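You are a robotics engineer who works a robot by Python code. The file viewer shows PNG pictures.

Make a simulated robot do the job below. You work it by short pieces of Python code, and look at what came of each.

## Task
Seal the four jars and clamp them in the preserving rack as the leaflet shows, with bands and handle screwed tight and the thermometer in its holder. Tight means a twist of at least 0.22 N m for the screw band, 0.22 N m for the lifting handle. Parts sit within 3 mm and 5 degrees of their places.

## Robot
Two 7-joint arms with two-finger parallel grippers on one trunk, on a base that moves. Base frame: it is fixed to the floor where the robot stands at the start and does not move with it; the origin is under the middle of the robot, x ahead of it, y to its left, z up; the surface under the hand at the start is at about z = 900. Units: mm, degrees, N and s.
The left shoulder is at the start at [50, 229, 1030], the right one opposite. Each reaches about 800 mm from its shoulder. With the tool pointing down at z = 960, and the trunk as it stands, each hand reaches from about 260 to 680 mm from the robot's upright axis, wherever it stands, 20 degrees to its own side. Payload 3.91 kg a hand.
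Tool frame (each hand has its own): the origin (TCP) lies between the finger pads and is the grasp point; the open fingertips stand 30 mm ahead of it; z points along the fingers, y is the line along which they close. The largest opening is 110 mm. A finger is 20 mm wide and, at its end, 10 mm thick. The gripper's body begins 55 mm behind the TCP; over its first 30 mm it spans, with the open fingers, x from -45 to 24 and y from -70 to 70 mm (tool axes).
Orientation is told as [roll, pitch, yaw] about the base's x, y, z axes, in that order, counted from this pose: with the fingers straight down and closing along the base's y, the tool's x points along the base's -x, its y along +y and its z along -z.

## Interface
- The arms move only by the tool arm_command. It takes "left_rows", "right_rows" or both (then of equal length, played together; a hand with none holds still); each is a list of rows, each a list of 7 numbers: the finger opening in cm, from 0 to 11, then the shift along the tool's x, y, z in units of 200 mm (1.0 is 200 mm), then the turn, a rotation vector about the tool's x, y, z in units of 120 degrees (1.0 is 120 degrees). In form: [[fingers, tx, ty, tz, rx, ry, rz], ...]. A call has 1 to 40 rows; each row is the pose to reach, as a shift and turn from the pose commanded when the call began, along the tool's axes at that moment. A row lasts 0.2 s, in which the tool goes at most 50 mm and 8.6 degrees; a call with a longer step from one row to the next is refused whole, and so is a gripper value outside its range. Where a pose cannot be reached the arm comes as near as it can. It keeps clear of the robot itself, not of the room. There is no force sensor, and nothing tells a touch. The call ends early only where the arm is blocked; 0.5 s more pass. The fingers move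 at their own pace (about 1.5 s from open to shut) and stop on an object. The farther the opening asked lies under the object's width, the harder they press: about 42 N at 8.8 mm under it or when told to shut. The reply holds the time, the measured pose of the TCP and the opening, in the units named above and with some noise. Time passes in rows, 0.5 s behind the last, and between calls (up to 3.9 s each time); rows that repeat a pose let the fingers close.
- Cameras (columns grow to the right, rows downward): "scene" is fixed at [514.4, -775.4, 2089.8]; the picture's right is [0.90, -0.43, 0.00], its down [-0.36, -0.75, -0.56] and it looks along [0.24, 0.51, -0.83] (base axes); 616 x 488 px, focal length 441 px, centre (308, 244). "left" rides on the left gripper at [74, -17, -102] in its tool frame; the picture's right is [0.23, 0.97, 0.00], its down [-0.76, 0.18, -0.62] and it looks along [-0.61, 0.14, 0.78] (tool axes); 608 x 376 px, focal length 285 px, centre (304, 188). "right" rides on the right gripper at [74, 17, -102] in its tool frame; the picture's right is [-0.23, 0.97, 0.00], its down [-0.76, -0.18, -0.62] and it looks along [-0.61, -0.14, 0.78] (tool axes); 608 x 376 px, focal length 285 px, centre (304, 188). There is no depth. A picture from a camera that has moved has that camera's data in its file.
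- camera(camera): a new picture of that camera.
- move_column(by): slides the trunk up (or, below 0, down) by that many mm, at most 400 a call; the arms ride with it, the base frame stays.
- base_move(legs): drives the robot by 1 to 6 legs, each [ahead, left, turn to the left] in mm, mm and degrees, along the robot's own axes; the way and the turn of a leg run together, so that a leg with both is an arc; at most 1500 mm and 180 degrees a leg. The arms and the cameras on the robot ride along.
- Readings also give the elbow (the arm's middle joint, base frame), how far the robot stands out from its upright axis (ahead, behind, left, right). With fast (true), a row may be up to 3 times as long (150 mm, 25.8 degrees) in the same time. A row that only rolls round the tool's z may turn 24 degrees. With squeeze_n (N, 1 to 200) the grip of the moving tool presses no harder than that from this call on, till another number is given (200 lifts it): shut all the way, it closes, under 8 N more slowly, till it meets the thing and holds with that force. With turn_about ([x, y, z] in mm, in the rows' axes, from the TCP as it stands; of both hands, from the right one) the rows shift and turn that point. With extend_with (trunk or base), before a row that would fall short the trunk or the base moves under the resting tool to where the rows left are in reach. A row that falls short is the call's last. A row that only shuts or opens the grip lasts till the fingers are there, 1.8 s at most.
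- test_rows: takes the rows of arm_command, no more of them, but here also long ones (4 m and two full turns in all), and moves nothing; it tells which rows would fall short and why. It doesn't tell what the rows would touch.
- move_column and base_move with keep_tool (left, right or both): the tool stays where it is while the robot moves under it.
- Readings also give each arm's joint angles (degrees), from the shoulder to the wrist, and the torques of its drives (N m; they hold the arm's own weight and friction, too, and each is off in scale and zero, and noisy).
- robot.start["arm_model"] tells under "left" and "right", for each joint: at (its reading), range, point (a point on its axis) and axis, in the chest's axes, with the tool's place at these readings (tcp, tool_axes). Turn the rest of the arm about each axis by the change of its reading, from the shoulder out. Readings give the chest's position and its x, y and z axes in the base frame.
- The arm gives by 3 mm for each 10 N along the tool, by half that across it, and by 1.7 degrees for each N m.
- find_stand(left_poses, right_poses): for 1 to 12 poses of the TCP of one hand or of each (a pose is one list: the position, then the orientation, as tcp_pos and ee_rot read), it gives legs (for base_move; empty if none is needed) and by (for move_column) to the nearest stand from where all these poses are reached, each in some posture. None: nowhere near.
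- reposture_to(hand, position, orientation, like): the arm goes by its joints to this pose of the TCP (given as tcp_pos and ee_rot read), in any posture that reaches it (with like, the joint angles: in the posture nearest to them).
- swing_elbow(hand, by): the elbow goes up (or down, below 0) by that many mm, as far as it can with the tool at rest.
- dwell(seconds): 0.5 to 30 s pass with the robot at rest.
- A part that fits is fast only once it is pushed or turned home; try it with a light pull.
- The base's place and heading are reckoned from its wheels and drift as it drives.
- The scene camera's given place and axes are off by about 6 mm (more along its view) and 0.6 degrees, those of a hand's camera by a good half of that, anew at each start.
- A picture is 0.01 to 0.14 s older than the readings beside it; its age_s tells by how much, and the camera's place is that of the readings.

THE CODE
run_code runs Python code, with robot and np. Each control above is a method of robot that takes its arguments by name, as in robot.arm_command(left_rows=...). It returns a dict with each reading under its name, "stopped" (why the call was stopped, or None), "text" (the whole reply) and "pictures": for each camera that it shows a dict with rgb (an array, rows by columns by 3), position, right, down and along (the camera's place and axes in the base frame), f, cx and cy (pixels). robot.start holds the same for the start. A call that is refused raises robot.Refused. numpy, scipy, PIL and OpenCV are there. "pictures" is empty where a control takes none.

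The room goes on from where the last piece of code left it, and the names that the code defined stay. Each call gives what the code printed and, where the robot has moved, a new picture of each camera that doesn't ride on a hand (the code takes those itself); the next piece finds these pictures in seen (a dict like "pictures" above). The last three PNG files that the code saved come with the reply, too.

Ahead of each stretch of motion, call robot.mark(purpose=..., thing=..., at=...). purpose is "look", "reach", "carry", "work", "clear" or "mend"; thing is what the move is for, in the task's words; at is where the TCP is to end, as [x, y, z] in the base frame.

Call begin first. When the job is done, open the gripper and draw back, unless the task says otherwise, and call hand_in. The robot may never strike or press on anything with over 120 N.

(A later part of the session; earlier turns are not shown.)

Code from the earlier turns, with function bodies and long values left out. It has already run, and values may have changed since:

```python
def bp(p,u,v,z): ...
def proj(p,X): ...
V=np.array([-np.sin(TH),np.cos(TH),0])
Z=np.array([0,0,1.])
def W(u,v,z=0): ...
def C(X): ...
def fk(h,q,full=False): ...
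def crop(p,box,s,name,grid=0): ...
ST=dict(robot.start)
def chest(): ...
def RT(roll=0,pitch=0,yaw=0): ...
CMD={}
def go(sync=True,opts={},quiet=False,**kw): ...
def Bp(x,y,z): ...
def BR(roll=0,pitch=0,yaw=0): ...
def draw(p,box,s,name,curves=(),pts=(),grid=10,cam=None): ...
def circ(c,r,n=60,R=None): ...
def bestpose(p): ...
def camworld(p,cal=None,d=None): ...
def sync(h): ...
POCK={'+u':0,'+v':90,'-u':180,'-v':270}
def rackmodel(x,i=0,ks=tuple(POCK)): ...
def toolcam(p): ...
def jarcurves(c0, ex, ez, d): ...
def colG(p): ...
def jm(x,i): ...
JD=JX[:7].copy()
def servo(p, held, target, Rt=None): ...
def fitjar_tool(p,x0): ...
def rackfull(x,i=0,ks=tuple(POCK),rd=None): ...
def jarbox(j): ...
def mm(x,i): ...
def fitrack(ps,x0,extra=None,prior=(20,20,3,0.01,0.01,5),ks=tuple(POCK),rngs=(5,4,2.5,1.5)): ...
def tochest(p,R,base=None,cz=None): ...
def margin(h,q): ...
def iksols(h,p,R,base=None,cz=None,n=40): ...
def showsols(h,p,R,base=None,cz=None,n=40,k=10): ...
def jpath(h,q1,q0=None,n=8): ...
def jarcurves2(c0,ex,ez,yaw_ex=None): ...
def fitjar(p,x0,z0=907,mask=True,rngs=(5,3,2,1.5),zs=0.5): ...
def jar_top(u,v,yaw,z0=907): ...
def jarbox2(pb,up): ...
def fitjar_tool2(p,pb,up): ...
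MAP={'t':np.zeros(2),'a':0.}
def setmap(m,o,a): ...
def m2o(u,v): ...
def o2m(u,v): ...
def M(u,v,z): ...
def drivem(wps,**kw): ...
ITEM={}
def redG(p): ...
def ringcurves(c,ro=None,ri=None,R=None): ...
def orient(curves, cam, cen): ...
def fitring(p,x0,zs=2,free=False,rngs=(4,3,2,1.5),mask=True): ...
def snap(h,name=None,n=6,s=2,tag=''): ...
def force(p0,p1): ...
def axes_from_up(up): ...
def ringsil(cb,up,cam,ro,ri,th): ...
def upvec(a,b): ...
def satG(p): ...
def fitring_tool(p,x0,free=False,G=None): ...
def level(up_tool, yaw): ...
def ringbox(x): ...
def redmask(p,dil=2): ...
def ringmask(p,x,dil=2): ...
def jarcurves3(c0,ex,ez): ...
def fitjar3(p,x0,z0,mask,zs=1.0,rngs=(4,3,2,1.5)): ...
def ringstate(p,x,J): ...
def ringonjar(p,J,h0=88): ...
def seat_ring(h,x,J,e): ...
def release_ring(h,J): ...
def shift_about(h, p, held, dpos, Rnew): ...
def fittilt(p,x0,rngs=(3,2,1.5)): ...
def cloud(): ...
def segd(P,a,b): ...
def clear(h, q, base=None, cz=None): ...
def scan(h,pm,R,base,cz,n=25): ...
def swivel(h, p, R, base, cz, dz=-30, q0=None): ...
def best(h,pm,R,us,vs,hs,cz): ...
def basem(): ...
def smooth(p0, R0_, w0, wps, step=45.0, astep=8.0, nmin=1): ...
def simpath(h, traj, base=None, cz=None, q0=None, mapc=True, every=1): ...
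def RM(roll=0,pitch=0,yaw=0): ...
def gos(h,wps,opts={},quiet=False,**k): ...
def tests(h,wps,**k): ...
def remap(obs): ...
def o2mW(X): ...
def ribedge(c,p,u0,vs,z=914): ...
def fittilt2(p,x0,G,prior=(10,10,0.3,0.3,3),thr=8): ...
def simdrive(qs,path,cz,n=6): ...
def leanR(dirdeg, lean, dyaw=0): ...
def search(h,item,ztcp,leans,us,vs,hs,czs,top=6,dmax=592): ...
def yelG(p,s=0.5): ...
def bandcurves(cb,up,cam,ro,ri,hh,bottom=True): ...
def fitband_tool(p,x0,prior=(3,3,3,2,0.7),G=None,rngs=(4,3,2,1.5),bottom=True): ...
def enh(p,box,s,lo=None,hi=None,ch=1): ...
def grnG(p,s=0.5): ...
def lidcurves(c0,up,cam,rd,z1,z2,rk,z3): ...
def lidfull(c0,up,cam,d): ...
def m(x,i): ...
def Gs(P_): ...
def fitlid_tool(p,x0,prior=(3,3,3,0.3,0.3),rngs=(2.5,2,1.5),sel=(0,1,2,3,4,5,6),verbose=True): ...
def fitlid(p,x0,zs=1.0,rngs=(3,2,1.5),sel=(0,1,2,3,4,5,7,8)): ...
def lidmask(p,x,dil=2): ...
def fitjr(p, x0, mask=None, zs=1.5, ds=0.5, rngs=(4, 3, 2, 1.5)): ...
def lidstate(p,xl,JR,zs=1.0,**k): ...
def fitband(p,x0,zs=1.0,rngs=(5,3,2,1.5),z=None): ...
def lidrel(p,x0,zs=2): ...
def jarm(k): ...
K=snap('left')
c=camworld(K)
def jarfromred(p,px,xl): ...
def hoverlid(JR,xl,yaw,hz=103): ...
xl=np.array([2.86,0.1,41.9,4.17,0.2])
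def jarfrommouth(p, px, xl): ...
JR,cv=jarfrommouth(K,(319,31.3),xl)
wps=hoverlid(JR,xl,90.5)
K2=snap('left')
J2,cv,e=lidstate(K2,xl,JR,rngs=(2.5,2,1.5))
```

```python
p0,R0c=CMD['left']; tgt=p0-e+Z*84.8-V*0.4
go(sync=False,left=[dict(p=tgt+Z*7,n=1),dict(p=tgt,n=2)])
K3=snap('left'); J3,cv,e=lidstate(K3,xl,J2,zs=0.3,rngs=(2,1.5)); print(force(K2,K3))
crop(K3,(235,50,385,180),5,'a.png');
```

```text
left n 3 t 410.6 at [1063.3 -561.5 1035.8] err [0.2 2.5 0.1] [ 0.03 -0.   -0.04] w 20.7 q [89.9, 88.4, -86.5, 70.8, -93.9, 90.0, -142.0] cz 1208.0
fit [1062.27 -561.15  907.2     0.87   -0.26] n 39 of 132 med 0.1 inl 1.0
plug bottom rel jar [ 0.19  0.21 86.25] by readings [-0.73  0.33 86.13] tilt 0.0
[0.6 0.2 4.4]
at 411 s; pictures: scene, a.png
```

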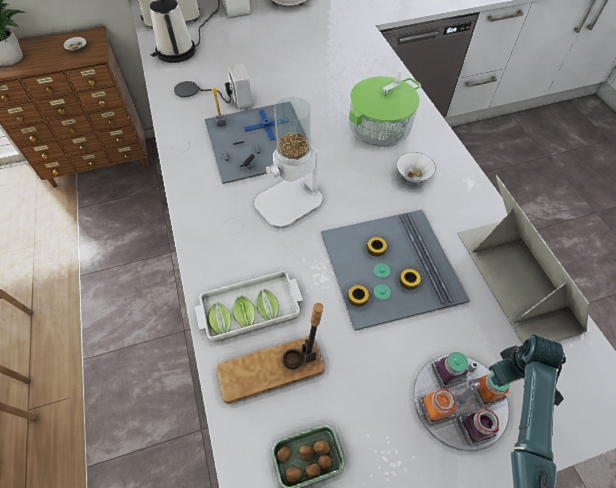

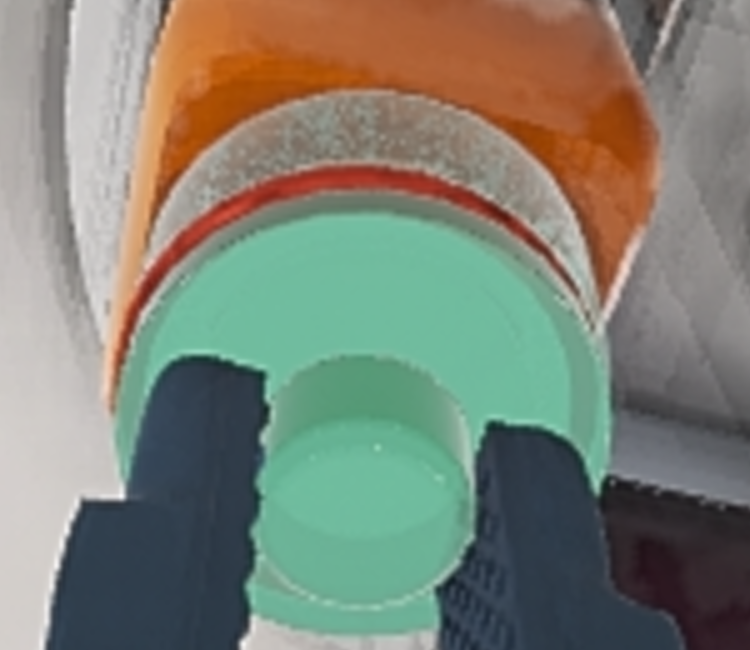

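```python
p0,R0c=CMD['left']
robot.mark(purpose='clear',thing='glass lid',at=(p0+Z*42).round().tolist())
go(sync=False,left=[dict(p=p0+Z*0.8,w=38,n=3),dict(p=p0+Z*42,n=1)])
def checklid(J2,name='a.png'):
    K5=snap('left'); x,cv=fitlid(K5,[J2[0],J2[1],J2[2]+85.6],zs=3)
    T,R=bestpose(K5); up=R.T@Z; xl_=np.r_[R.T@(W(*x)-T),np.degrees(np.arcsin(-up[0])),0]
    J5,cv2_=fitjr(K5,J2,lidmask(K5,xl_),zs=0.5,ds=0.02,rngs=(2.5,2,1.5)); print('lid rel jar',(x-J5[:3]).round(2))
    q=proj(camworld(K5),W(x[0],x[1],1000)).astype(int)
    draw(camworld(K5),(q[0]-65,max(0,q[1]-70),q[0]+65,q[1]+55),5,name,cv+cv2_[:1]+cv2_[3:4]); return K5,J5
K5,J5=checklid(J3)
setmap(jarm('+u'),J5[:2],MAP['a']); print(basem())
```

```text
left n 4 t 412.3 at [1063.2 -562.3 1077.3] err [ 0.1  1.7 -0.4] [ 0.03 -0.   -0.04] w 37.8 q [93.4, 87.6, -81.9, 70.1, -96.5, 97.6, -142.6] cz 1207.9
fit [1062.15 -560.41  992.48] n 117 of 132 med 0.22 inl 0.84
fit [1062.11 -561.    906.82    0.87   -0.26] n 37 of 132 med 0.14 inl 0.97
lid rel jar [ 0.04  0.6  85.66]
(np.float64(1238.6789779842745), np.float64(-1273.0197912603944), np.float64(34.85460992303724))
at 412 s; pictures: scene, a.png
```

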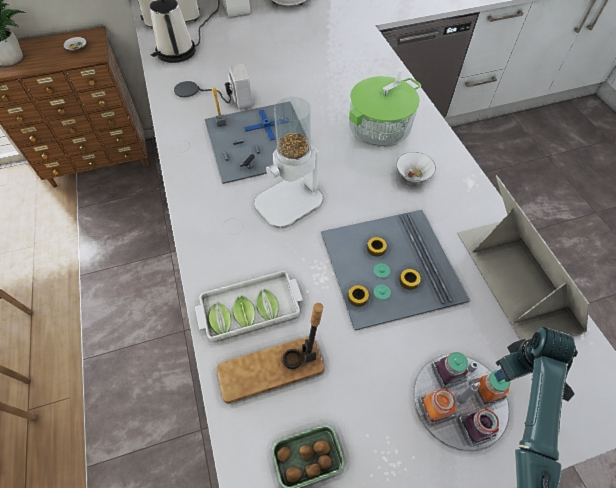

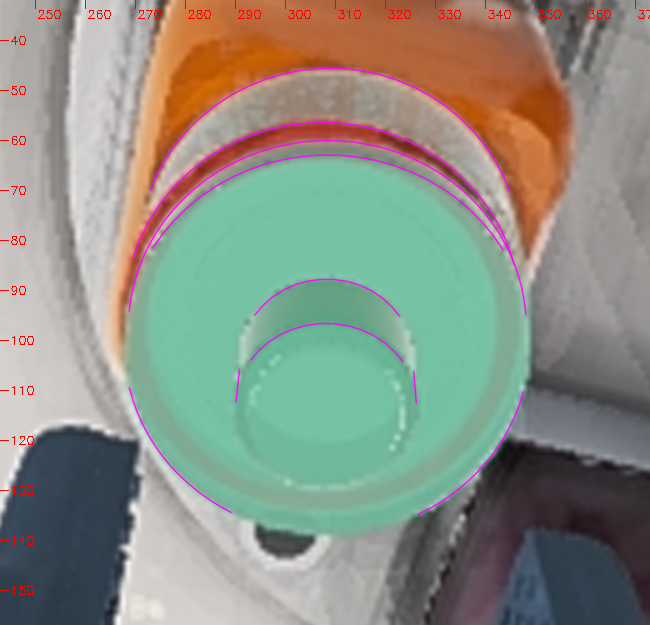

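```python
robot.mark(purpose='reach',thing='glass lid',at=M(*ITEM['lid3'],950).round().tolist())
drivem([(1098,-1036,32)])
K=snap('left'); c=camworld(K)
draw(c,(0,0,608,376),2,'a.png',pts=[M(*ITEM[k],z) for k,z in [('lid2',917),('lid3',917),('band3',929.3),('band2',929.3),('band4',929.3),('mA',907),('mB',907),('mC',907),('mD',907)]],grid=50);
```

```text
legs [[13.2, 275.3, -2.85]]
t 415.5 base uvh [  995.7 -1067.7] 31.95 chest z 1207.5 out [424.0, 295.0, 706.0, 546.0]
  left [ 953.  -317.1 1077.6] [ 0.2 -4.1 87.8] w 37.8 q [93.4, 87.5, -81.9, 70.1, -96.5, 97.6, -142.6]
  right [ 1444.4 -1069.1  1167.7] [-0.  -3.8 32.1] w 58.6 q [117.6, 58.6, -92.9, 116.9, -71.0, 99.8, -120.4]
map [ 1098. -1031.]
at 415 s; pictures: scene, a.png
```

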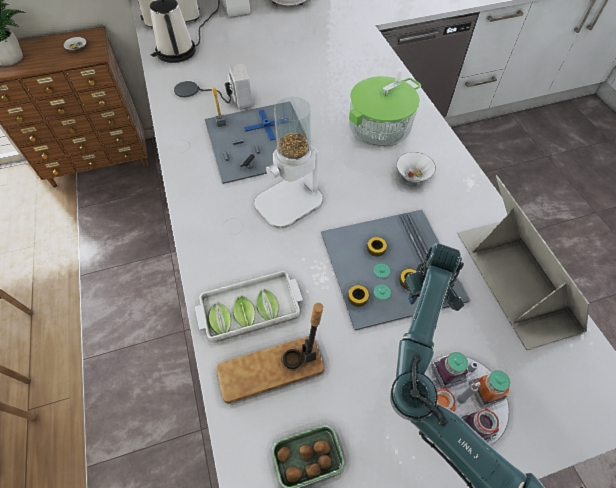

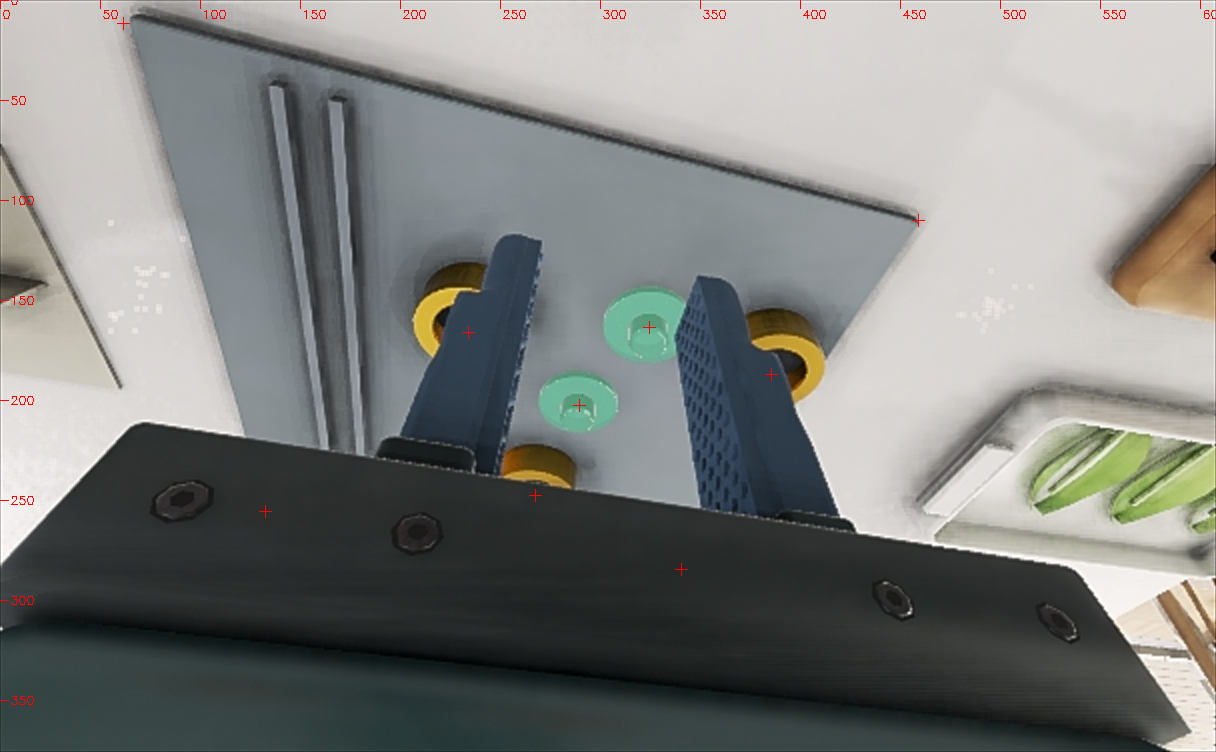

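```python
x3,cv=fitlid(K,[*m2o(*ITEM['lid3']),907],zs=0.3,rngs=(3,2,1.5)); x2,cv=fitlid(K,[*m2o(*ITEM['lid2']),907],zs=0.3,rngs=(3,2,1.5))
setmap(ITEM['lid3'],x3[:2],MAP['a']); print(basem(),o2m(*x2[:2]),ITEM['lid2'])
def shoulder(h):
    cp,cR=chest(); return cp+cR@fk(h,ST[h+'_joint angles'],True)[2][1]
sync('left'); sh=shoulder('left'); d=C(W(*x3)-sh); yawL=np.degrees(np.arctan2(d[1],d[0])); print(C(sh),d,yawL)
fw=W(np.cos(np.radians(yawL)),np.sin(np.radians(yawL)))
ln=14
Rg=RT(0,-ln,yawL); hz=10.2+1.2+10*np.sin(np.radians(ln)); pg=W(x3[0],x3[1],907+hz)+fw*2.5-Rg@[0,0,30]
print('wrist dist',np.linalg.norm(pg-Rg@[0,0,190]-sh))
wps=[dict(p=pg+Z*50-fw*22,R=RT(0,-ln+2,yawL),w=38),dict(p=pg+Z*8,R=Rg,step=22)]
simpath('left',smooth(*CMD['left'],38,wps+[dict(p=pg)])); tests('left',wps+[dict(p=pg)])
```

```text
fit [ 911.54 -205.92  906.82] n 101 of 132 med 0.16 inl 0.97
fit [ 940.49 -134.27  904.36] n 129 of 132 med 0.15 inl 0.95
(np.float64(1097.764173660179), np.float64(-1032.395592349), np.float64(31.854609923037234)) [1044.13804316  -98.88943556] [1043.5586932  -100.98556665]
[ 913.51877829 -848.80281328 1207.65368471] [  -1.9792102   642.87953464 -300.83345487] 90.17639390683138
wrist dist 596.687737549506
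0 [ 934. -283. 1050.] [  91.   86.  -84.   61.  -97.   90. -148.] 0.0 [176. 173. 218. 195. 189.]
1 [ 919. -254. 1025.] [  88.   83.  -86.   53.  -95.   83. -153.] 0.0 [166. 165. 205. 188. 202.]
2 [ 912. -235. 1003.] [  85.   81.  -88.   47.  -93.   77. -156.] 0.0 [156. 164. 201. 188. 211.]
3 [ 911. -222.  985.] [  82.   78.  -88.   40.  -91.   73. -159.] 0.0 [143. 154. 203. 192. 219.]
4 [ 911. -213.  970.] [  80.   75.  -89.   35.  -89.   70. -161.] 0.0 [130. 141. 207. 197. 225.]
5 [ 912. -211.  950.] [  76.   73.  -89.   33.  -86.   67. -162.] 0.0 [121. 131. 209. 200. 226.]
6 rows: every row is in reach
at 415 s; pictures: scene
```

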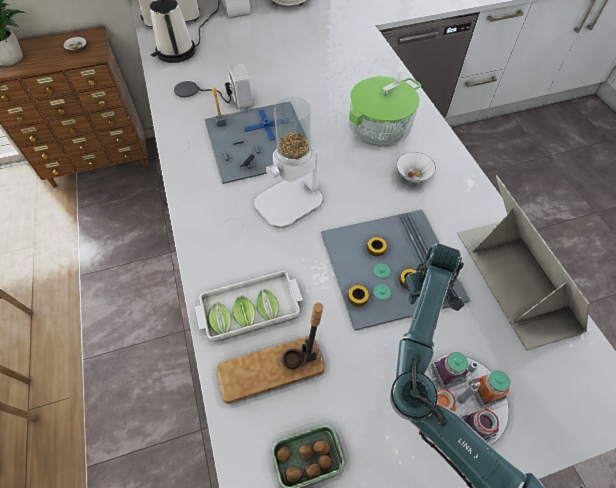

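```python
gos('left',wps)
K2=snap('left'); x,cv,e=lidrel(K2,x3)
draw(camworld(K2),(220,50,400,210),4,'a.png',cv);
```

```text
left n 6 t 417.1 at [ 911.4 -210.6  958.5] err [-0.1  0.1  0.6] [-0.2  -0.1  -0.05] w 37.8 q [76.2, 73.7, -85.9, 32.7, -88.4, 68.5, -162.5] cz 1206.3
fit [ 912.86 -207.17  907.75] n 100 of 132 med 0.18 inl 0.91
lid in tool [ 8.56 -1.18 49.78] tip rel lid [-1.2  3.6 21.2]
at 417 s; pictures: scene, a.png
```

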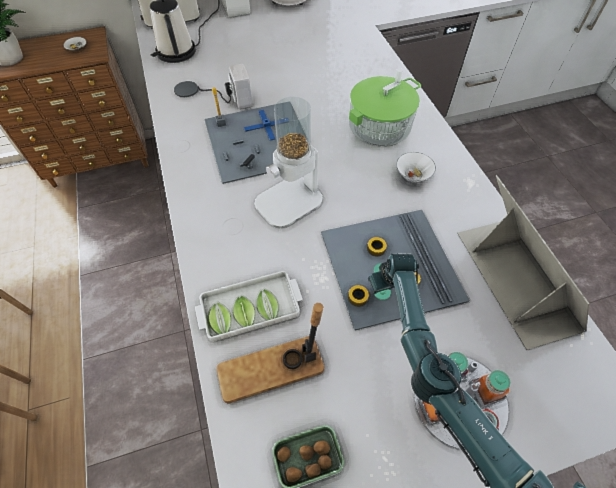

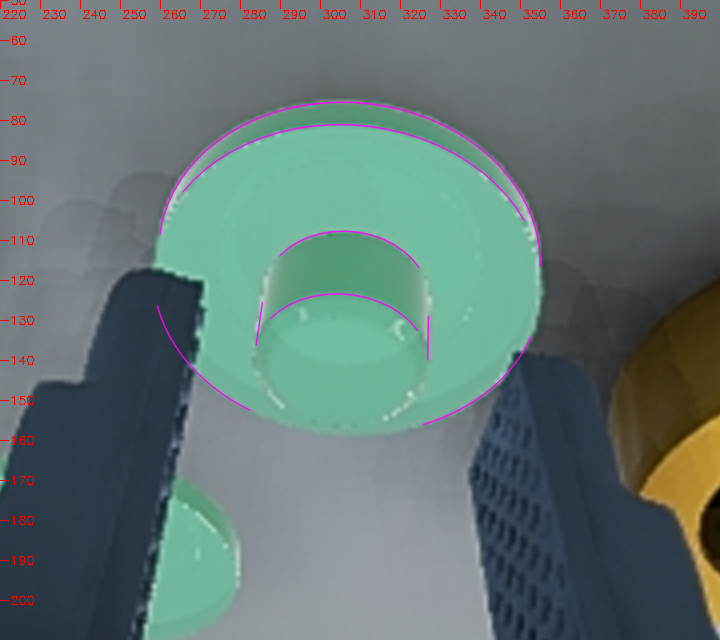

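```python
def griplid(x,e,hz,fwd):
    p0,R0c=CMD['left']
    go(sync=False,opts=dict(squeeze_n=25),left=[dict(p=p0-e+Z*hz+fwd,n=2),dict(w=5,n=5)])
    K3=snap('left'); x,cv,e=lidrel(K3,x); T,R=bestpose(K3); up=R.T@Z
    xl=np.r_[R.T@(W(*x)-T),np.degrees(np.arcsin(-up[0])),np.degrees(np.arcsin(up[1]))]; print(xl.round(2))
    draw(camworld(K3),(220,50,400,210),4,'a.png',cv); return K3,xl
K3,xl=griplid(x,e,hz+0.3,fw*2.5)
```

```text
left n 7 t 419.7 at [ 912.  -211.6  951.3] err [-0.8  0.2  0.5] [-0.2  -0.    0.07] w 20.8 q [75.0, 73.6, -86.0, 32.9, -87.8, 67.7, -162.1] cz 1206.3
fit [ 911.9  -206.81  907.52] n 78 of 132 med 0.16 inl 0.94
lid in tool [ 5.84  0.22 42.97] tip rel lid [ 0.2  2.6 14. ]
[ 5.84  0.22 42.97 13.78 -0.01]
at 420 s; pictures: scene, a.png
```

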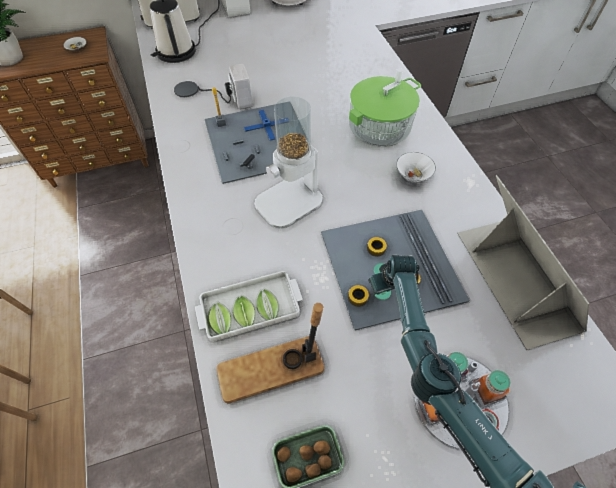

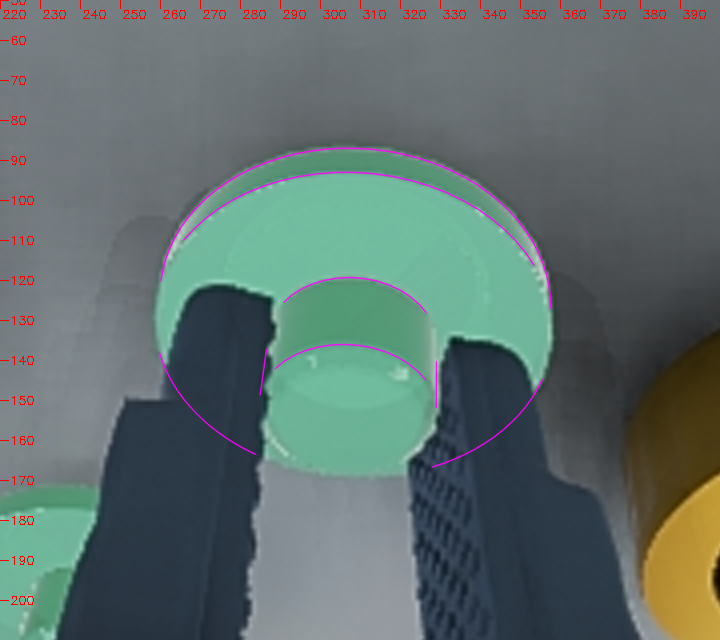

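```python
robot.mark(purpose='carry',thing='glass lid',at=M(*jarm('-u'),1035).round().tolist())
p0,R0c=CMD['left']
wps=[dict(p=p0+Z*40-fw*4),dict(p=M(1016,-235,1088))]
simpath('left',smooth(p0,R0c,5,wps)); gos('left',wps)
bm=basem(); drivem([(bm[0],bm[1]-285,bm[2])])
K=snap('left'); c=camworld(K)
draw(c,(140,0,440,200),4,'a.png',[circ(M(*jarm(k),998),25.33) for k in POCK]);
```

```text
0 [ 913. -215.  989.] [  81.   77.  -86.   39.  -93.   73. -159.] 0.0 [141. 152. 204. 194. 223.]
1 [ 913. -225. 1024.] [  87.   81.  -85.   46.  -97.   78. -156.] 0.0 [157. 163. 200. 187. 220.]
2 [ 913. -244. 1057.] [  91.   85.  -84.   55. -101.   84. -152.] 0.0 [173. 160. 198. 178. 214.]
3 [ 913. -270. 1088.] [  95.   89.  -81.   65. -103.   90. -148.] 0.0 [187. 163. 195. 169. 207.]
left n 4 t 421.1 at [ 912.7 -269.  1088.9] err [0.1 1.4 0.9] [0.1  0.   0.07] w 20.8 q [92.0, 89.2, -78.7, 64.8, -103.4, 90.2, -147.6] cz 1206.3
legs [[-150.4, -242.1, 0.0]]
t 423.9 base uvh [  993.7 -1356. ] 32.25 chest z 1207.4 out [424.0, 295.0, 758.0, 545.0]
  left [ 911.8 -555.5 1088.4] [ -0.  -14.1  90.3] w 20.8 q [92.0, 89.2, -78.7, 64.8, -103.3, 90.1, -147.6]
  right [ 1444.9 -1352.4  1167.7] [-0.  -3.8 32.2] w 58.6 q [117.6, 58.6, -92.9, 116.9, -71.0, 99.8, -120.4]
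map [ 1095. -1321.]
at 424 s; pictures: scene, a.png
```

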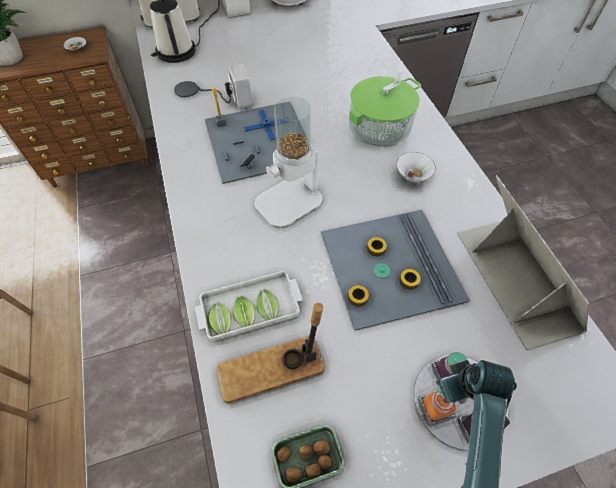

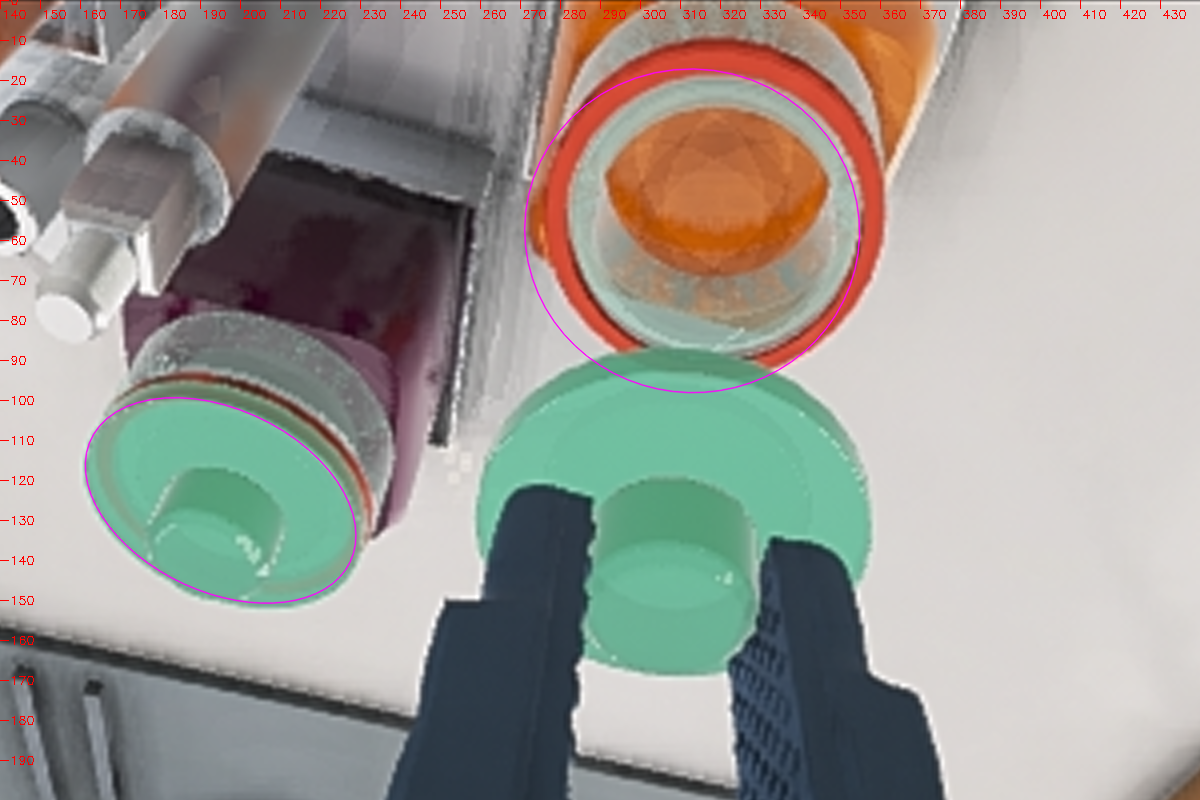

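```python
KP2=K
JR,cv=jarfrommouth(K,(318,26.3),xl)
draw(c,(260,0,380,110),5,'b.png',cv)
sync('left')
wps=hoverlid(JR,xl,90.2)
if abs(JR[2]-907)<2.5:
    gos('left',wps)
    K2=snap('left'); J2,cv,e=lidstate(K2,xl,JR,rngs=(2.5,2,1.5))
    draw(camworld(K2),(235,40,385,180),5,'a.png',cv);
```

```text
fit [ 910.87 -562.34  906.5     0.01   -0.82] n 106 of 132 med 0.23 inl 0.92
fit [ 910.53 -562.21  906.27    0.4    -0.85] n 108 of 132 med 0.24 inl 0.98
0 [ 911. -561. 1070.] [  90.   91.  -81.   67. -101.   87. -146.] 0.0 [348. 168.  95.  67. 141.]
1 [ 911. -567. 1052.] [  88.   92.  -82.   70. -100.   84. -145.] 0.0 [354. 153.  83.  52. 132.]
left n 2 t 425.3 at [ 909.7 -566.5 1052.7] err [-1.1  0.3  0.3] [0.32 0.01 0.15] w 20.8 q [87.6, 92.2, -81.8, 69.4, -100.1, 84.0, -144.6] cz 1207.5
fit [ 910.23 -562.3   906.51    0.4    -0.85] n 85 of 132 med 0.19 inl 1.0
plug bottom rel jar [ -0.5    0.91 103.34] by readings [ -0.8    0.82 103.59] tilt 0.3
at 425 s; pictures: scene, b.png, a.png
```

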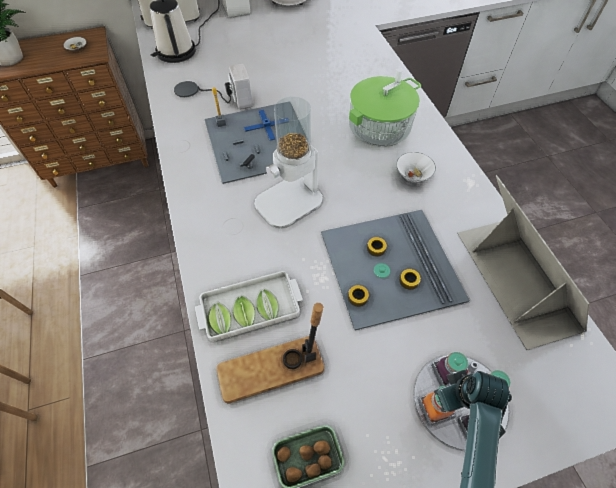

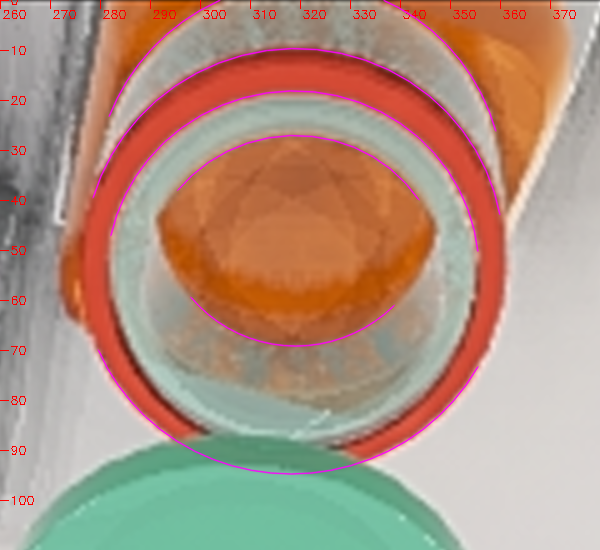

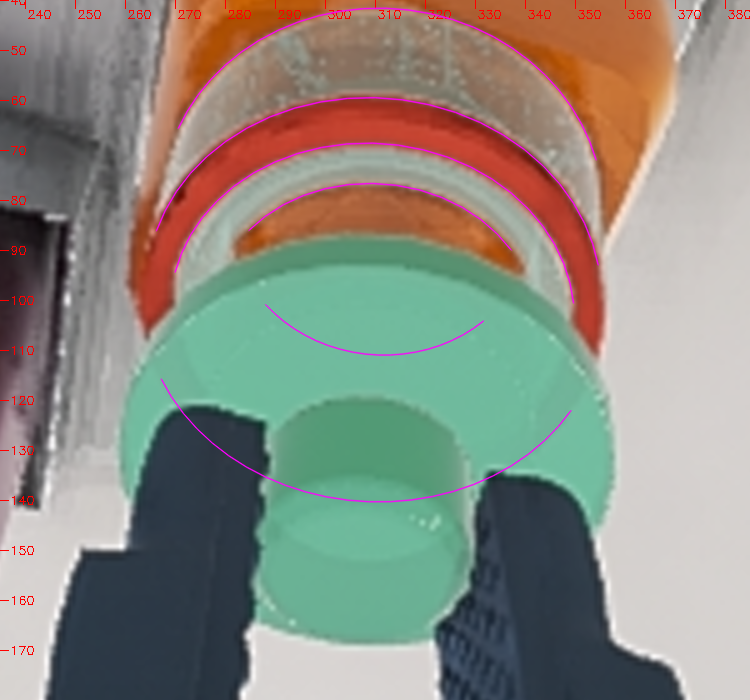

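```python
p0,R0c=CMD['left']; tgt=p0-e+Z*84.8-V*0.4
go(sync=False,left=[dict(p=tgt+Z*7,n=1),dict(p=tgt,n=2)])
K3=snap('left'); J3,cv,e=lidstate(K3,xl,J2,zs=0.3,rngs=(2,1.5)); print(force(K2,K3))
crop(K3,(235,50,385,180),5,'a.png');
```

```text
left n 3 t 426.2 at [ 910.5 -568.  1036.9] err [-0.8  0.1  3. ] [ 0.42 -0.09  0.13] w 20.8 q [85.7, 92.7, -83.4, 70.4, -98.9, 80.7, -143.6] cz 1206.8
fit [ 910.45 -562.79  906.29    0.41   -0.86] n 43 of 132 med 0.19 inl 0.95
plug bottom rel jar [ 0.25 -0.45 87.26] by readings [ 0.47 -0.95 87.03] tilt 0.5
[0.5 2.8 3.9]
at 426 s; pictures: scene, a.png
```

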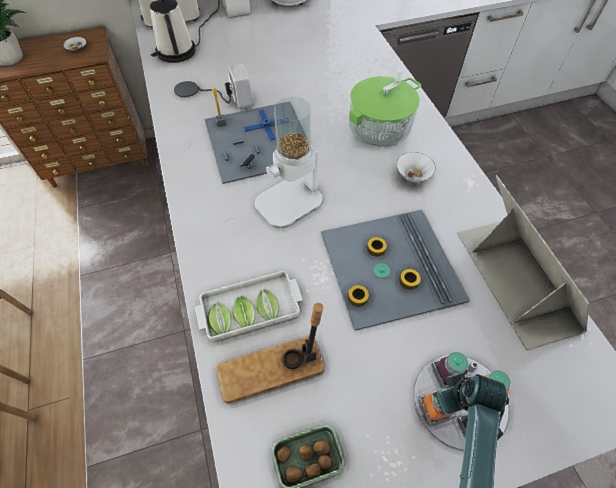

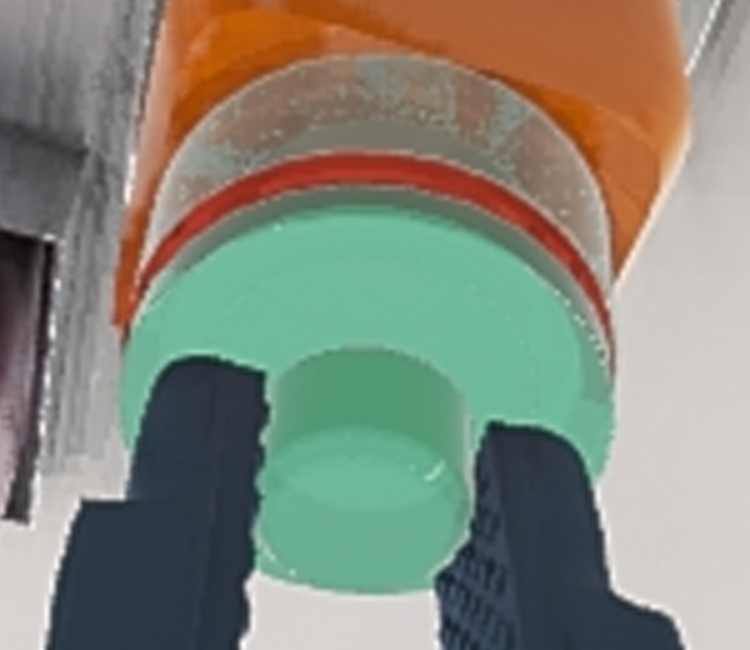

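```python
p0,R0c=CMD['left']
robot.mark(purpose='clear',thing='glass lid',at=(p0+Z*42).round().tolist())
go(sync=False,left=[dict(p=p0-Z*0.3,w=38,n=3),dict(p=p0+Z*44+V*2,n=1)])
K5,J5=checklid(J3)
setmap(jarm('-u'),J5[:2],MAP['a']); print(basem())
```

```text
left n 4 t 427.9 at [ 910.  -566.6 1080.8] err [-1.2 -0.5  2.9] [0.11 0.1  0.17] w 37.8 q [89.0, 91.2, -77.4, 68.5, -102.2, 89.5, -145.6] cz 1207.1
fit [ 910.38 -561.93  992.36] n 120 of 132 med 0.17 inl 0.93
fit [ 910.28 -561.94  905.92    0.41   -0.86] n 36 of 132 med 0.18 inl 1.0
lid rel jar [ 0.09  0.   86.44]
(np.float64(1098.5405710885263), np.float64(-1318.9778944514496), np.float64(32.154609923037235))
at 428 s; pictures: scene, a.png
```

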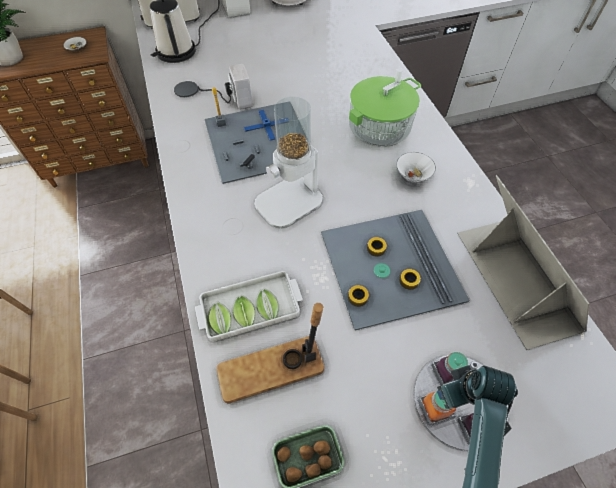

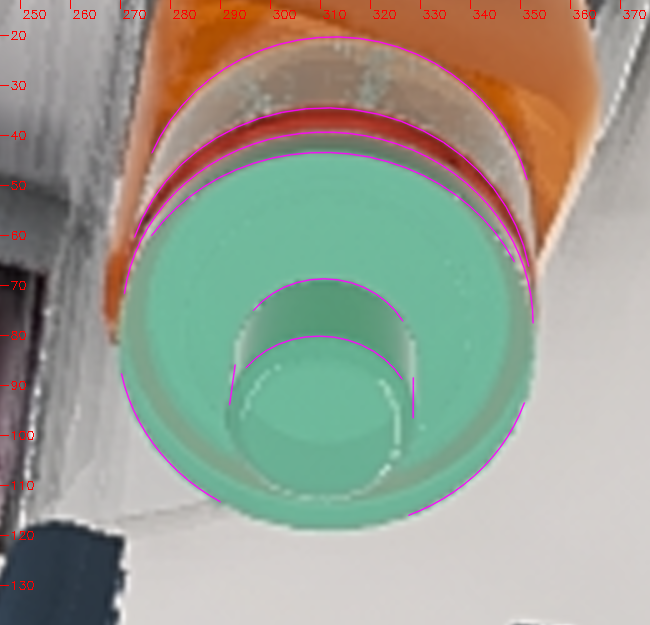

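```python
robot.mark(purpose='reach',thing='glass lid',at=M(*ITEM['lid2'],950).round().tolist())
simdrive({'left':ST['left_joint angles']},[basem(),(1075,-1036,25)],1207,5)
drivem([(1075,-1036,25)])
K=snap('left'); c=camworld(K)
draw(c,(0,0,608,376),2,'a.png',pts=[M(*ITEM[k],z) for k,z in [('lid2',917),('band3',929.3),('band2',929.3),('band4',929.3),('mA',907),('mB',907),('mC',907),('mD',907)]],grid=50);
```

```text
[ 1094. -1262.    31.] [('left', [1031.0, -471.0, 1081.0], [298.0, 167.0, 96.0, 80.0, 115.0])]
[ 1089. -1206.    29.] [('left', [1046.0, -414.0, 1081.0], [255.0, 163.0, 112.0, 108.0, 101.0])]
[ 1084. -1149.    28.] [('left', [1061.0, -356.0, 1081.0], [219.0, 163.0, 144.0, 150.0, 113.0])]
[ 1080. -1093.    26.] [('left', [1076.0, -299.0, 1081.0], [191.0, 168.0, 186.0, 199.0, 145.0])]
[ 1075. -1036.    25.] [('left', [1091.0, -243.0, 1081.0], [168.0, 176.0, 234.0, 202.0, 188.0])]
legs [[114.8, 259.9, -7.15]]
t 431.1 base uvh [  969.6 -1071.5] 25.15 chest z 1206.6 out [424.0, 295.0, 750.0, 545.0]
  left [ 986.2 -276.7 1080.2] [  0.1 -13.8  83.1] w 37.8 q [88.9, 91.3, -77.4, 68.8, -102.2, 89.5, -145.5]
  right [ 1415.8 -1123.1  1166.7] [ 0.1 -3.8 25. ] w 58.6 q [117.6, 58.6, -92.9, 116.9, -71.0, 99.8, -120.4]
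map [ 1075. -1034.]
at 431 s; pictures: scene, a.png
```

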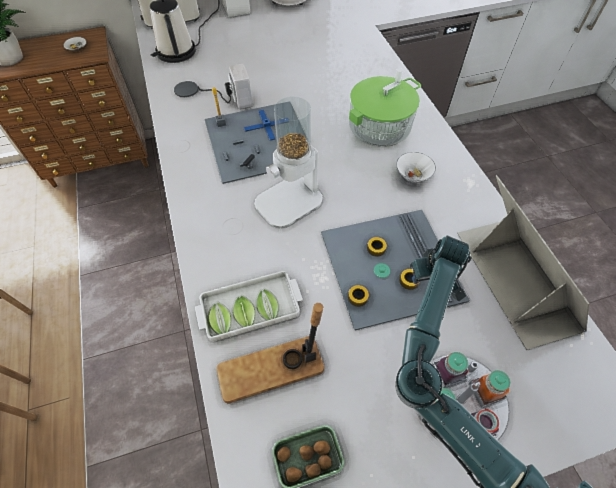

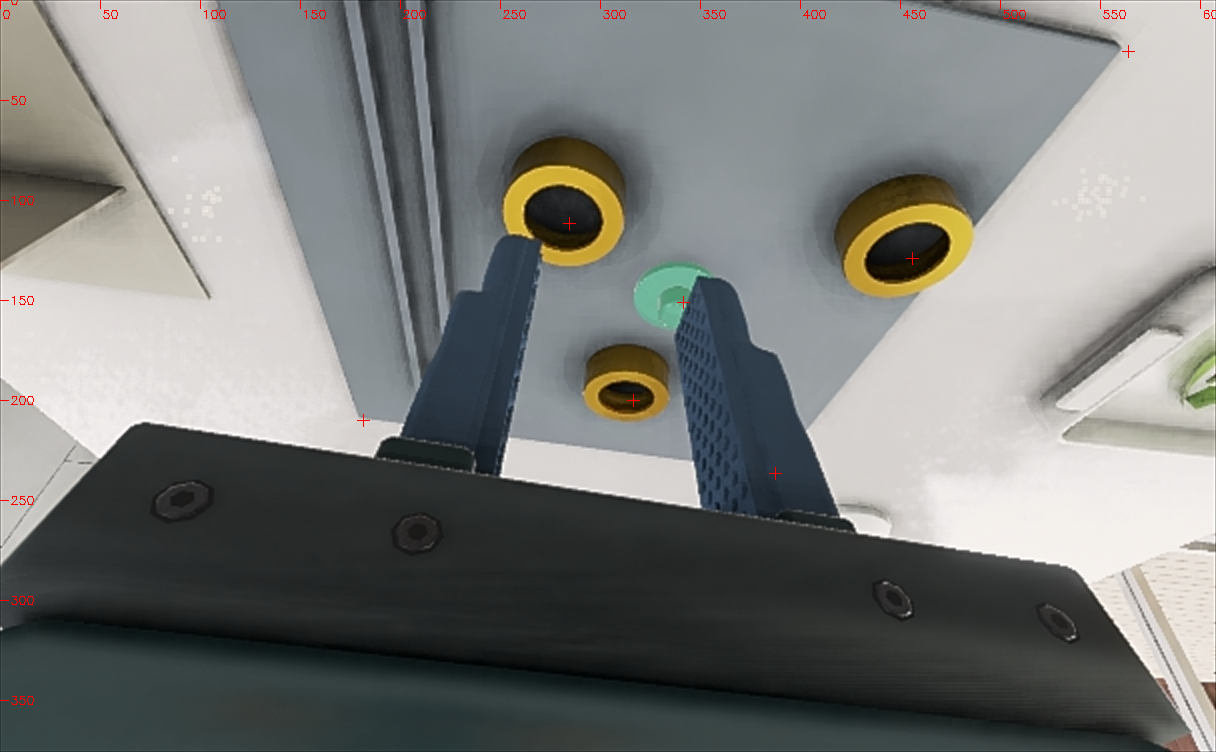

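```python
obs=[]
for k,px in [('band3',(282,107.5)),('band4',(453.5,125.5)),('band2',(313,197.5))]:
    X=C(bp(c,*px,929.3)); b,_=fitband(K,[X[0],X[1],907],0.2); obs.append((ITEM[k],b))
remap(obs); print(basem())
x2,cv=fitlid(K,[*m2o(*ITEM['lid2']),907],zs=0.1,rngs=(3,2,1.5))
sync('left'); sh=shoulder('left'); d=C(W(*x2)-sh); yawL=np.degrees(np.arctan2(d[1],d[0])); print(C(sh),d,yawL)
fw=W(np.cos(np.radians(yawL)),np.sin(np.radians(yawL)))
for ln in (28,29,30,31):
    Rg=RT(0,-ln,yawL); hz=10.2+1.0+10*np.sin(np.radians(ln)); pg=W(x2[0],x2[1],907+hz)+fw*4.5-Rg@[0,0,30]
    print(ln,'wrist dist',np.linalg.norm(pg-Rg@[0,0,190]-sh))
ln=30; Rg=RT(0,-ln,yawL); hz=10.2+1.0+10*np.sin(np.radians(ln)); pg=W(x2[0],x2[1],907+hz)+fw*4.5-Rg@[0,0,30]
wps=[dict(p=pg+Z*55-fw*32,R=RT(0,-ln+4,yawL),w=38),dict(p=pg+Z*8,R=Rg,step=22)]
simpath('left',smooth(*CMD['left'],38,wps+[dict(p=pg)])); tests('left',wps+[dict(p=pg)])
```

```text
fit [1008.91 -195.16  905.21] n 101 of 110 med 0.13 inl 1.0
fit [ 836.75 -198.75  904.11] n 110 of 110 med 0.1 inl 1.0
fit [958.8  -50.93 903.97] n 110 of 110 med 0.13 inl 1.0
MAP {'t': array([-102.93844536,  -33.06716136]), 'a': np.float64(-0.2308919550118283)} res [[-0.2, 0.4], [0.9, 0.9], [-0.6, -1.3]]
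(np.float64(1076.6690781883044), np.float64(-1034.1447129211317), np.float64(25.380891955011826))
fit [ 940.61 -139.97  906.99] n 88 of 132 med 0.12 inl 0.99
[ 919.23351994 -839.89122363 1206.5281205 ] [  21.37948866  699.92334734 -299.53540033] 88.25041739948519
28 wrist dist 608.0716048524966
29 wrist dist 604.9845045499673
30 wrist dist 601.9465324554096
31 wrist dist 598.9593371674156
0 [ 967. -243. 1056.] [  86.   91.  -80.   62. -102.   81. -149.] 0.0 [166. 175. 240. 223. 198.]
1 [ 951. -214. 1033.] [  84.   89.  -83.   55. -101.   73. -152.] 0.0 [160. 170. 226. 216. 213.]
2 [ 941. -191. 1013.] [  81.   87.  -85.   49.  -99.   65. -153.] 0.0 [151. 162. 220. 215. 227.]
3 [ 939. -175.  996.] [  79.   84.  -87.   44.  -96.   59. -154.] 0.0 [141. 152. 221. 219. 238.]
4 [ 939. -162.  982.] [  76.   81.  -88.   36.  -93.   55. -158.] 0.0 [125. 136. 225. 226. 249.]
5 [ 940. -152.  968.] [  74.   77.  -88.   30.  -89.   52. -161.] 0.0 [110. 121. 228. 232. 257.]
6 [ 940. -150.  949.] [  70.   75.  -88.   28.  -86.   49. -162.] 0.0 [100. 110. 230. 234. 258.]
7 rows: every row is in reach
at 431 s; pictures: scene
```

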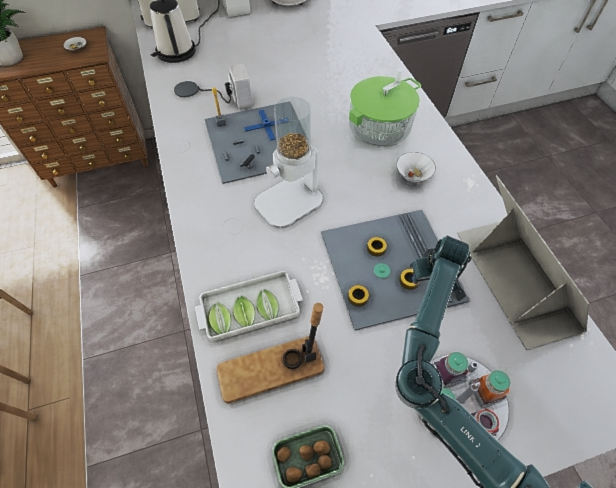

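```python
gos('left',wps)
K2=snap('left'); x,cv,e=lidrel(K2,x2)
draw(camworld(K2),(220,40,400,200),4,'a.png',cv);
```

```text
left n 7 t 433.4 at [ 940.7 -152.3  958.2] err [ 0.4 -1.9  1. ] [-0.01 -0.17 -0.1 ] w 37.8 q [69.8, 76.7, -84.9, 29.7, -89.2, 50.1, -160.7] cz 1206.6
fit [ 940.51 -140.08  906.79] n 114 of 132 med 0.15 inl 0.89
lid in tool [15.07 -0.08 49.98] tip rel lid [-0.   3.1 24.8]
at 433 s; pictures: scene, a.png
```

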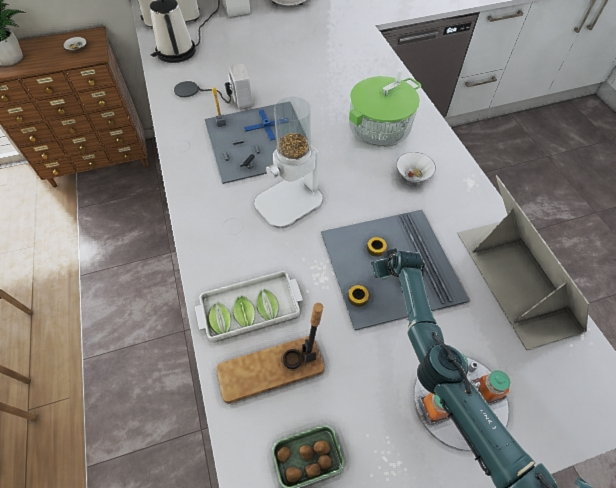

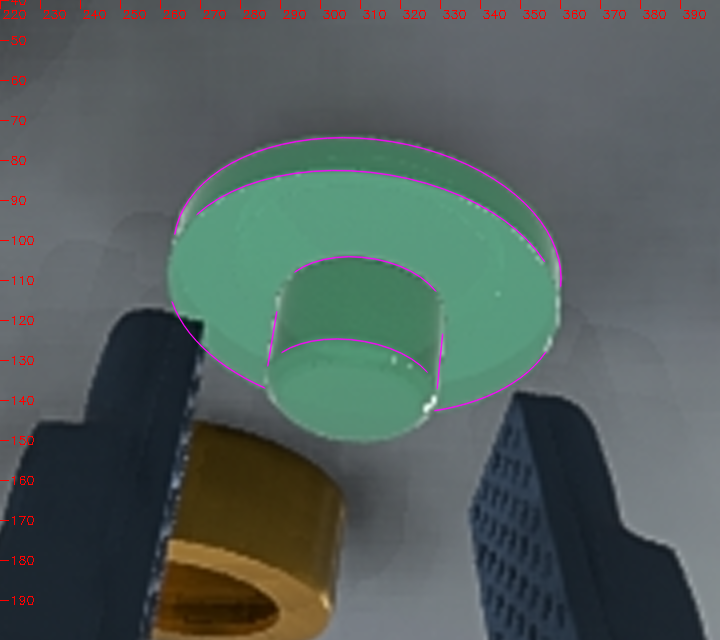

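```python
K3,xl=griplid(x,e,16.2,fw*5.0)
```

```text
left n 7 t 435.8 at [ 941.5 -149.4  950.2] err [ 1.1 -0.9  1.7] [-0.   -0.09 -0.15] w 20.5 q [68.4, 74.9, -84.5, 26.8, -87.4, 49.2, -162.4] cz 1206.6
fit [ 941.34 -139.32  907.62] n 90 of 132 med 0.11 inl 0.97
lid in tool [11.91  0.32 41.87] tip rel lid [ 0.4  4.4 16.2]
[11.91  0.32 41.87 29.99 -0.08]
at 436 s; pictures: scene, a.png
```

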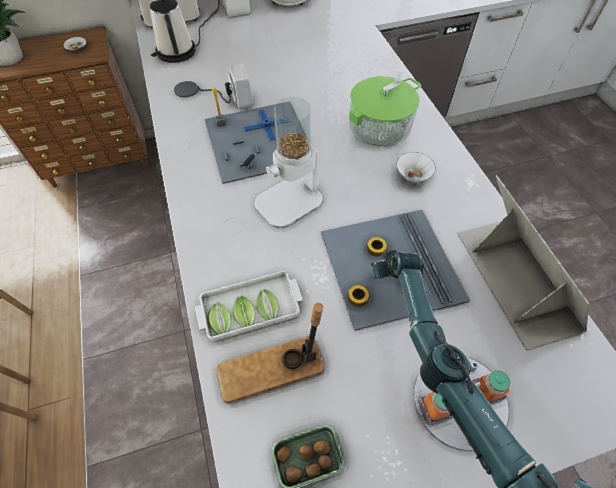

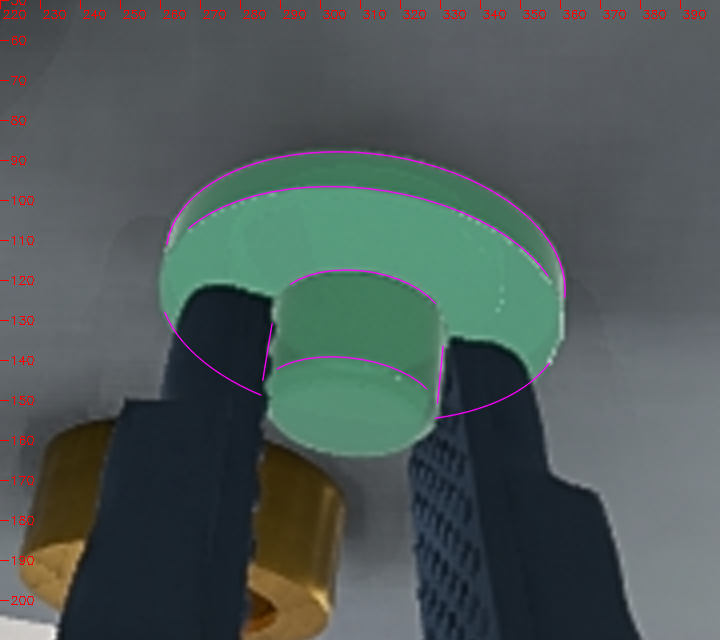

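```python
p0,R0c=CMD['left']
wps=[dict(p=p0+Z*42-fw*8,R=RT(0,-29,yawL)),dict(p=M(1120,-175,1075),R=BR(0,-22,55)),dict(p=Bp(50+575*np.cos(np.radians(46)),229+575*np.sin(np.radians(46)),1122),R=BR(0,-18,48))]
q=simpath('left',smooth(p0,R0c,5,wps)); tests('left',wps)
simdrive({'left':q},[basem(),(1152,-1372,40)],1207,6)
Rp=level(upvec(*xl[3:5]),88); pp=W(*jarm('-v'),907+86)-Rp@xl[:3]
simpath('left',[(pp+Z*60,RT(0,-22,88),5),(pp+Z*30,RT(0,-28,88),5),(pp,Rp,5)],(1152,-1372,40),1207,q);
```

```text
0 [ 940. -157.  991.] [  76.   80.  -85.   35.  -95.   56. -158.] 0.0 [124. 136. 226. 228. 253.]
1 [ 955. -171. 1024.] [  83.   82.  -84.   41. -100.   64. -158.] 0.0 [136. 150. 232. 234. 243.]
2 [ 986. -191. 1053.] [  88.   82.  -82.   48. -104.   72. -156.] 0.0 [140. 154. 243. 211. 232.]
3 [1018. -214. 1076.] [  91.   82.  -81.   53. -106.   78. -154.] 0.0 [140. 155. 213. 179. 224.]
4 [1045. -239. 1095.] [  93.   81.  -80.   59. -107.   84. -151.] 0.0 [142. 156. 188. 152. 212.]
5 [1074. -267. 1111.] [  95.   81.  -79.   65. -107.   88. -147.] 0.0 [141. 155. 163. 125. 190.]
6 [1103. -299. 1122.] [  96.   79.  -79.   70. -106.   92. -143.] 0.0 [139. 153. 138.  99. 168.]
7 rows: every row is in reach
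[ 1089. -1090.    28.] [('left', [1184.0, -315.0, 1122.0], [155.0, 151.0, 157.0, 118.0, 175.0])]
[ 1102. -1147.    30.] [('left', [1163.0, -368.0, 1122.0], [180.0, 157.0, 169.0, 137.0, 149.0])]
[ 1114. -1203.    33.] [('left', [1143.0, -422.0, 1122.0], [217.0, 169.0, 138.0, 138.0, 139.0])]
[ 1127. -1259.    35.] [('left', [1122.0, -478.0, 1122.0], [264.0, 186.0, 123.0, 116.0, 147.0])]
[ 1139. -1316.    38.] [('left', [1101.0, -535.0, 1122.0], [316.0, 205.0, 126.0, 115.0, 174.0])]
[ 1152. -1372.    40.] [('left', [1081.0, -594.0, 1122.0], [373.0, 227.0, 149.0, 135.0, 213.0])]
0 [1091. -609. 1095.] [  92.   84.  -80.   81. -107.   86. -136.] 0.0 [388. 214. 138. 124. 207.]
1 [1091. -609. 1065.] [  88.   87.  -83.   87. -111.   76. -130.] 0.0 [402. 196. 121. 107. 192.]
2 [1091. -609. 1035.] [  85.   88.  -86.   89. -114.   70. -127.] 0.0 [406. 178. 106.  92. 178.]
at 436 s; pictures: scene
```

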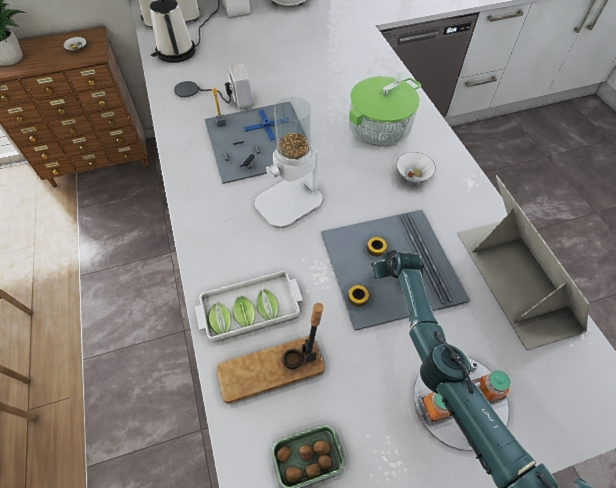

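```python
robot.mark(purpose='carry',thing='glass lid',at=M(*jarm('-v'),1035).round().tolist())
gos('left',wps)
drivem([(1162,-1380,40)])
K=snap('left'); c=camworld(K)
draw(c,(140,0,460,200),4,'a.png',[circ(M(*jarm(k),998),25.33) for k in POCK]);
```

```text
left n 7 t 437.7 at [1100.8 -300.8 1124.2] err [-2.4 -2.2  2.2] [-0.19  0.06  0.2 ] w 20.5 q [94.6, 79.7, -77.1, 71.1, -106.2, 92.7, -142.8] cz 1209.1
legs [[-115.4, -338.3, 14.62]]
t 441.4 base uvh [ 1052.1 -1421. ] 39.55 chest z 1210.5 out [489.0, 295.0, 682.0, 546.0]
  left [ 986.2 -641.1 1124.4] [ -0.1 -17.8  88.2] w 20.5 q [94.5, 79.7, -77.0, 70.9, -106.1, 92.6, -142.9]
  right [ 1500.  -1357.   1168.4] [ 0.  -3.9 39.8] w 58.6 q [117.4, 58.7, -93.1, 117.1, -71.3, 99.5, -120.3]
map [ 1161. -1383.]
at 441 s; pictures: scene, a.png
```

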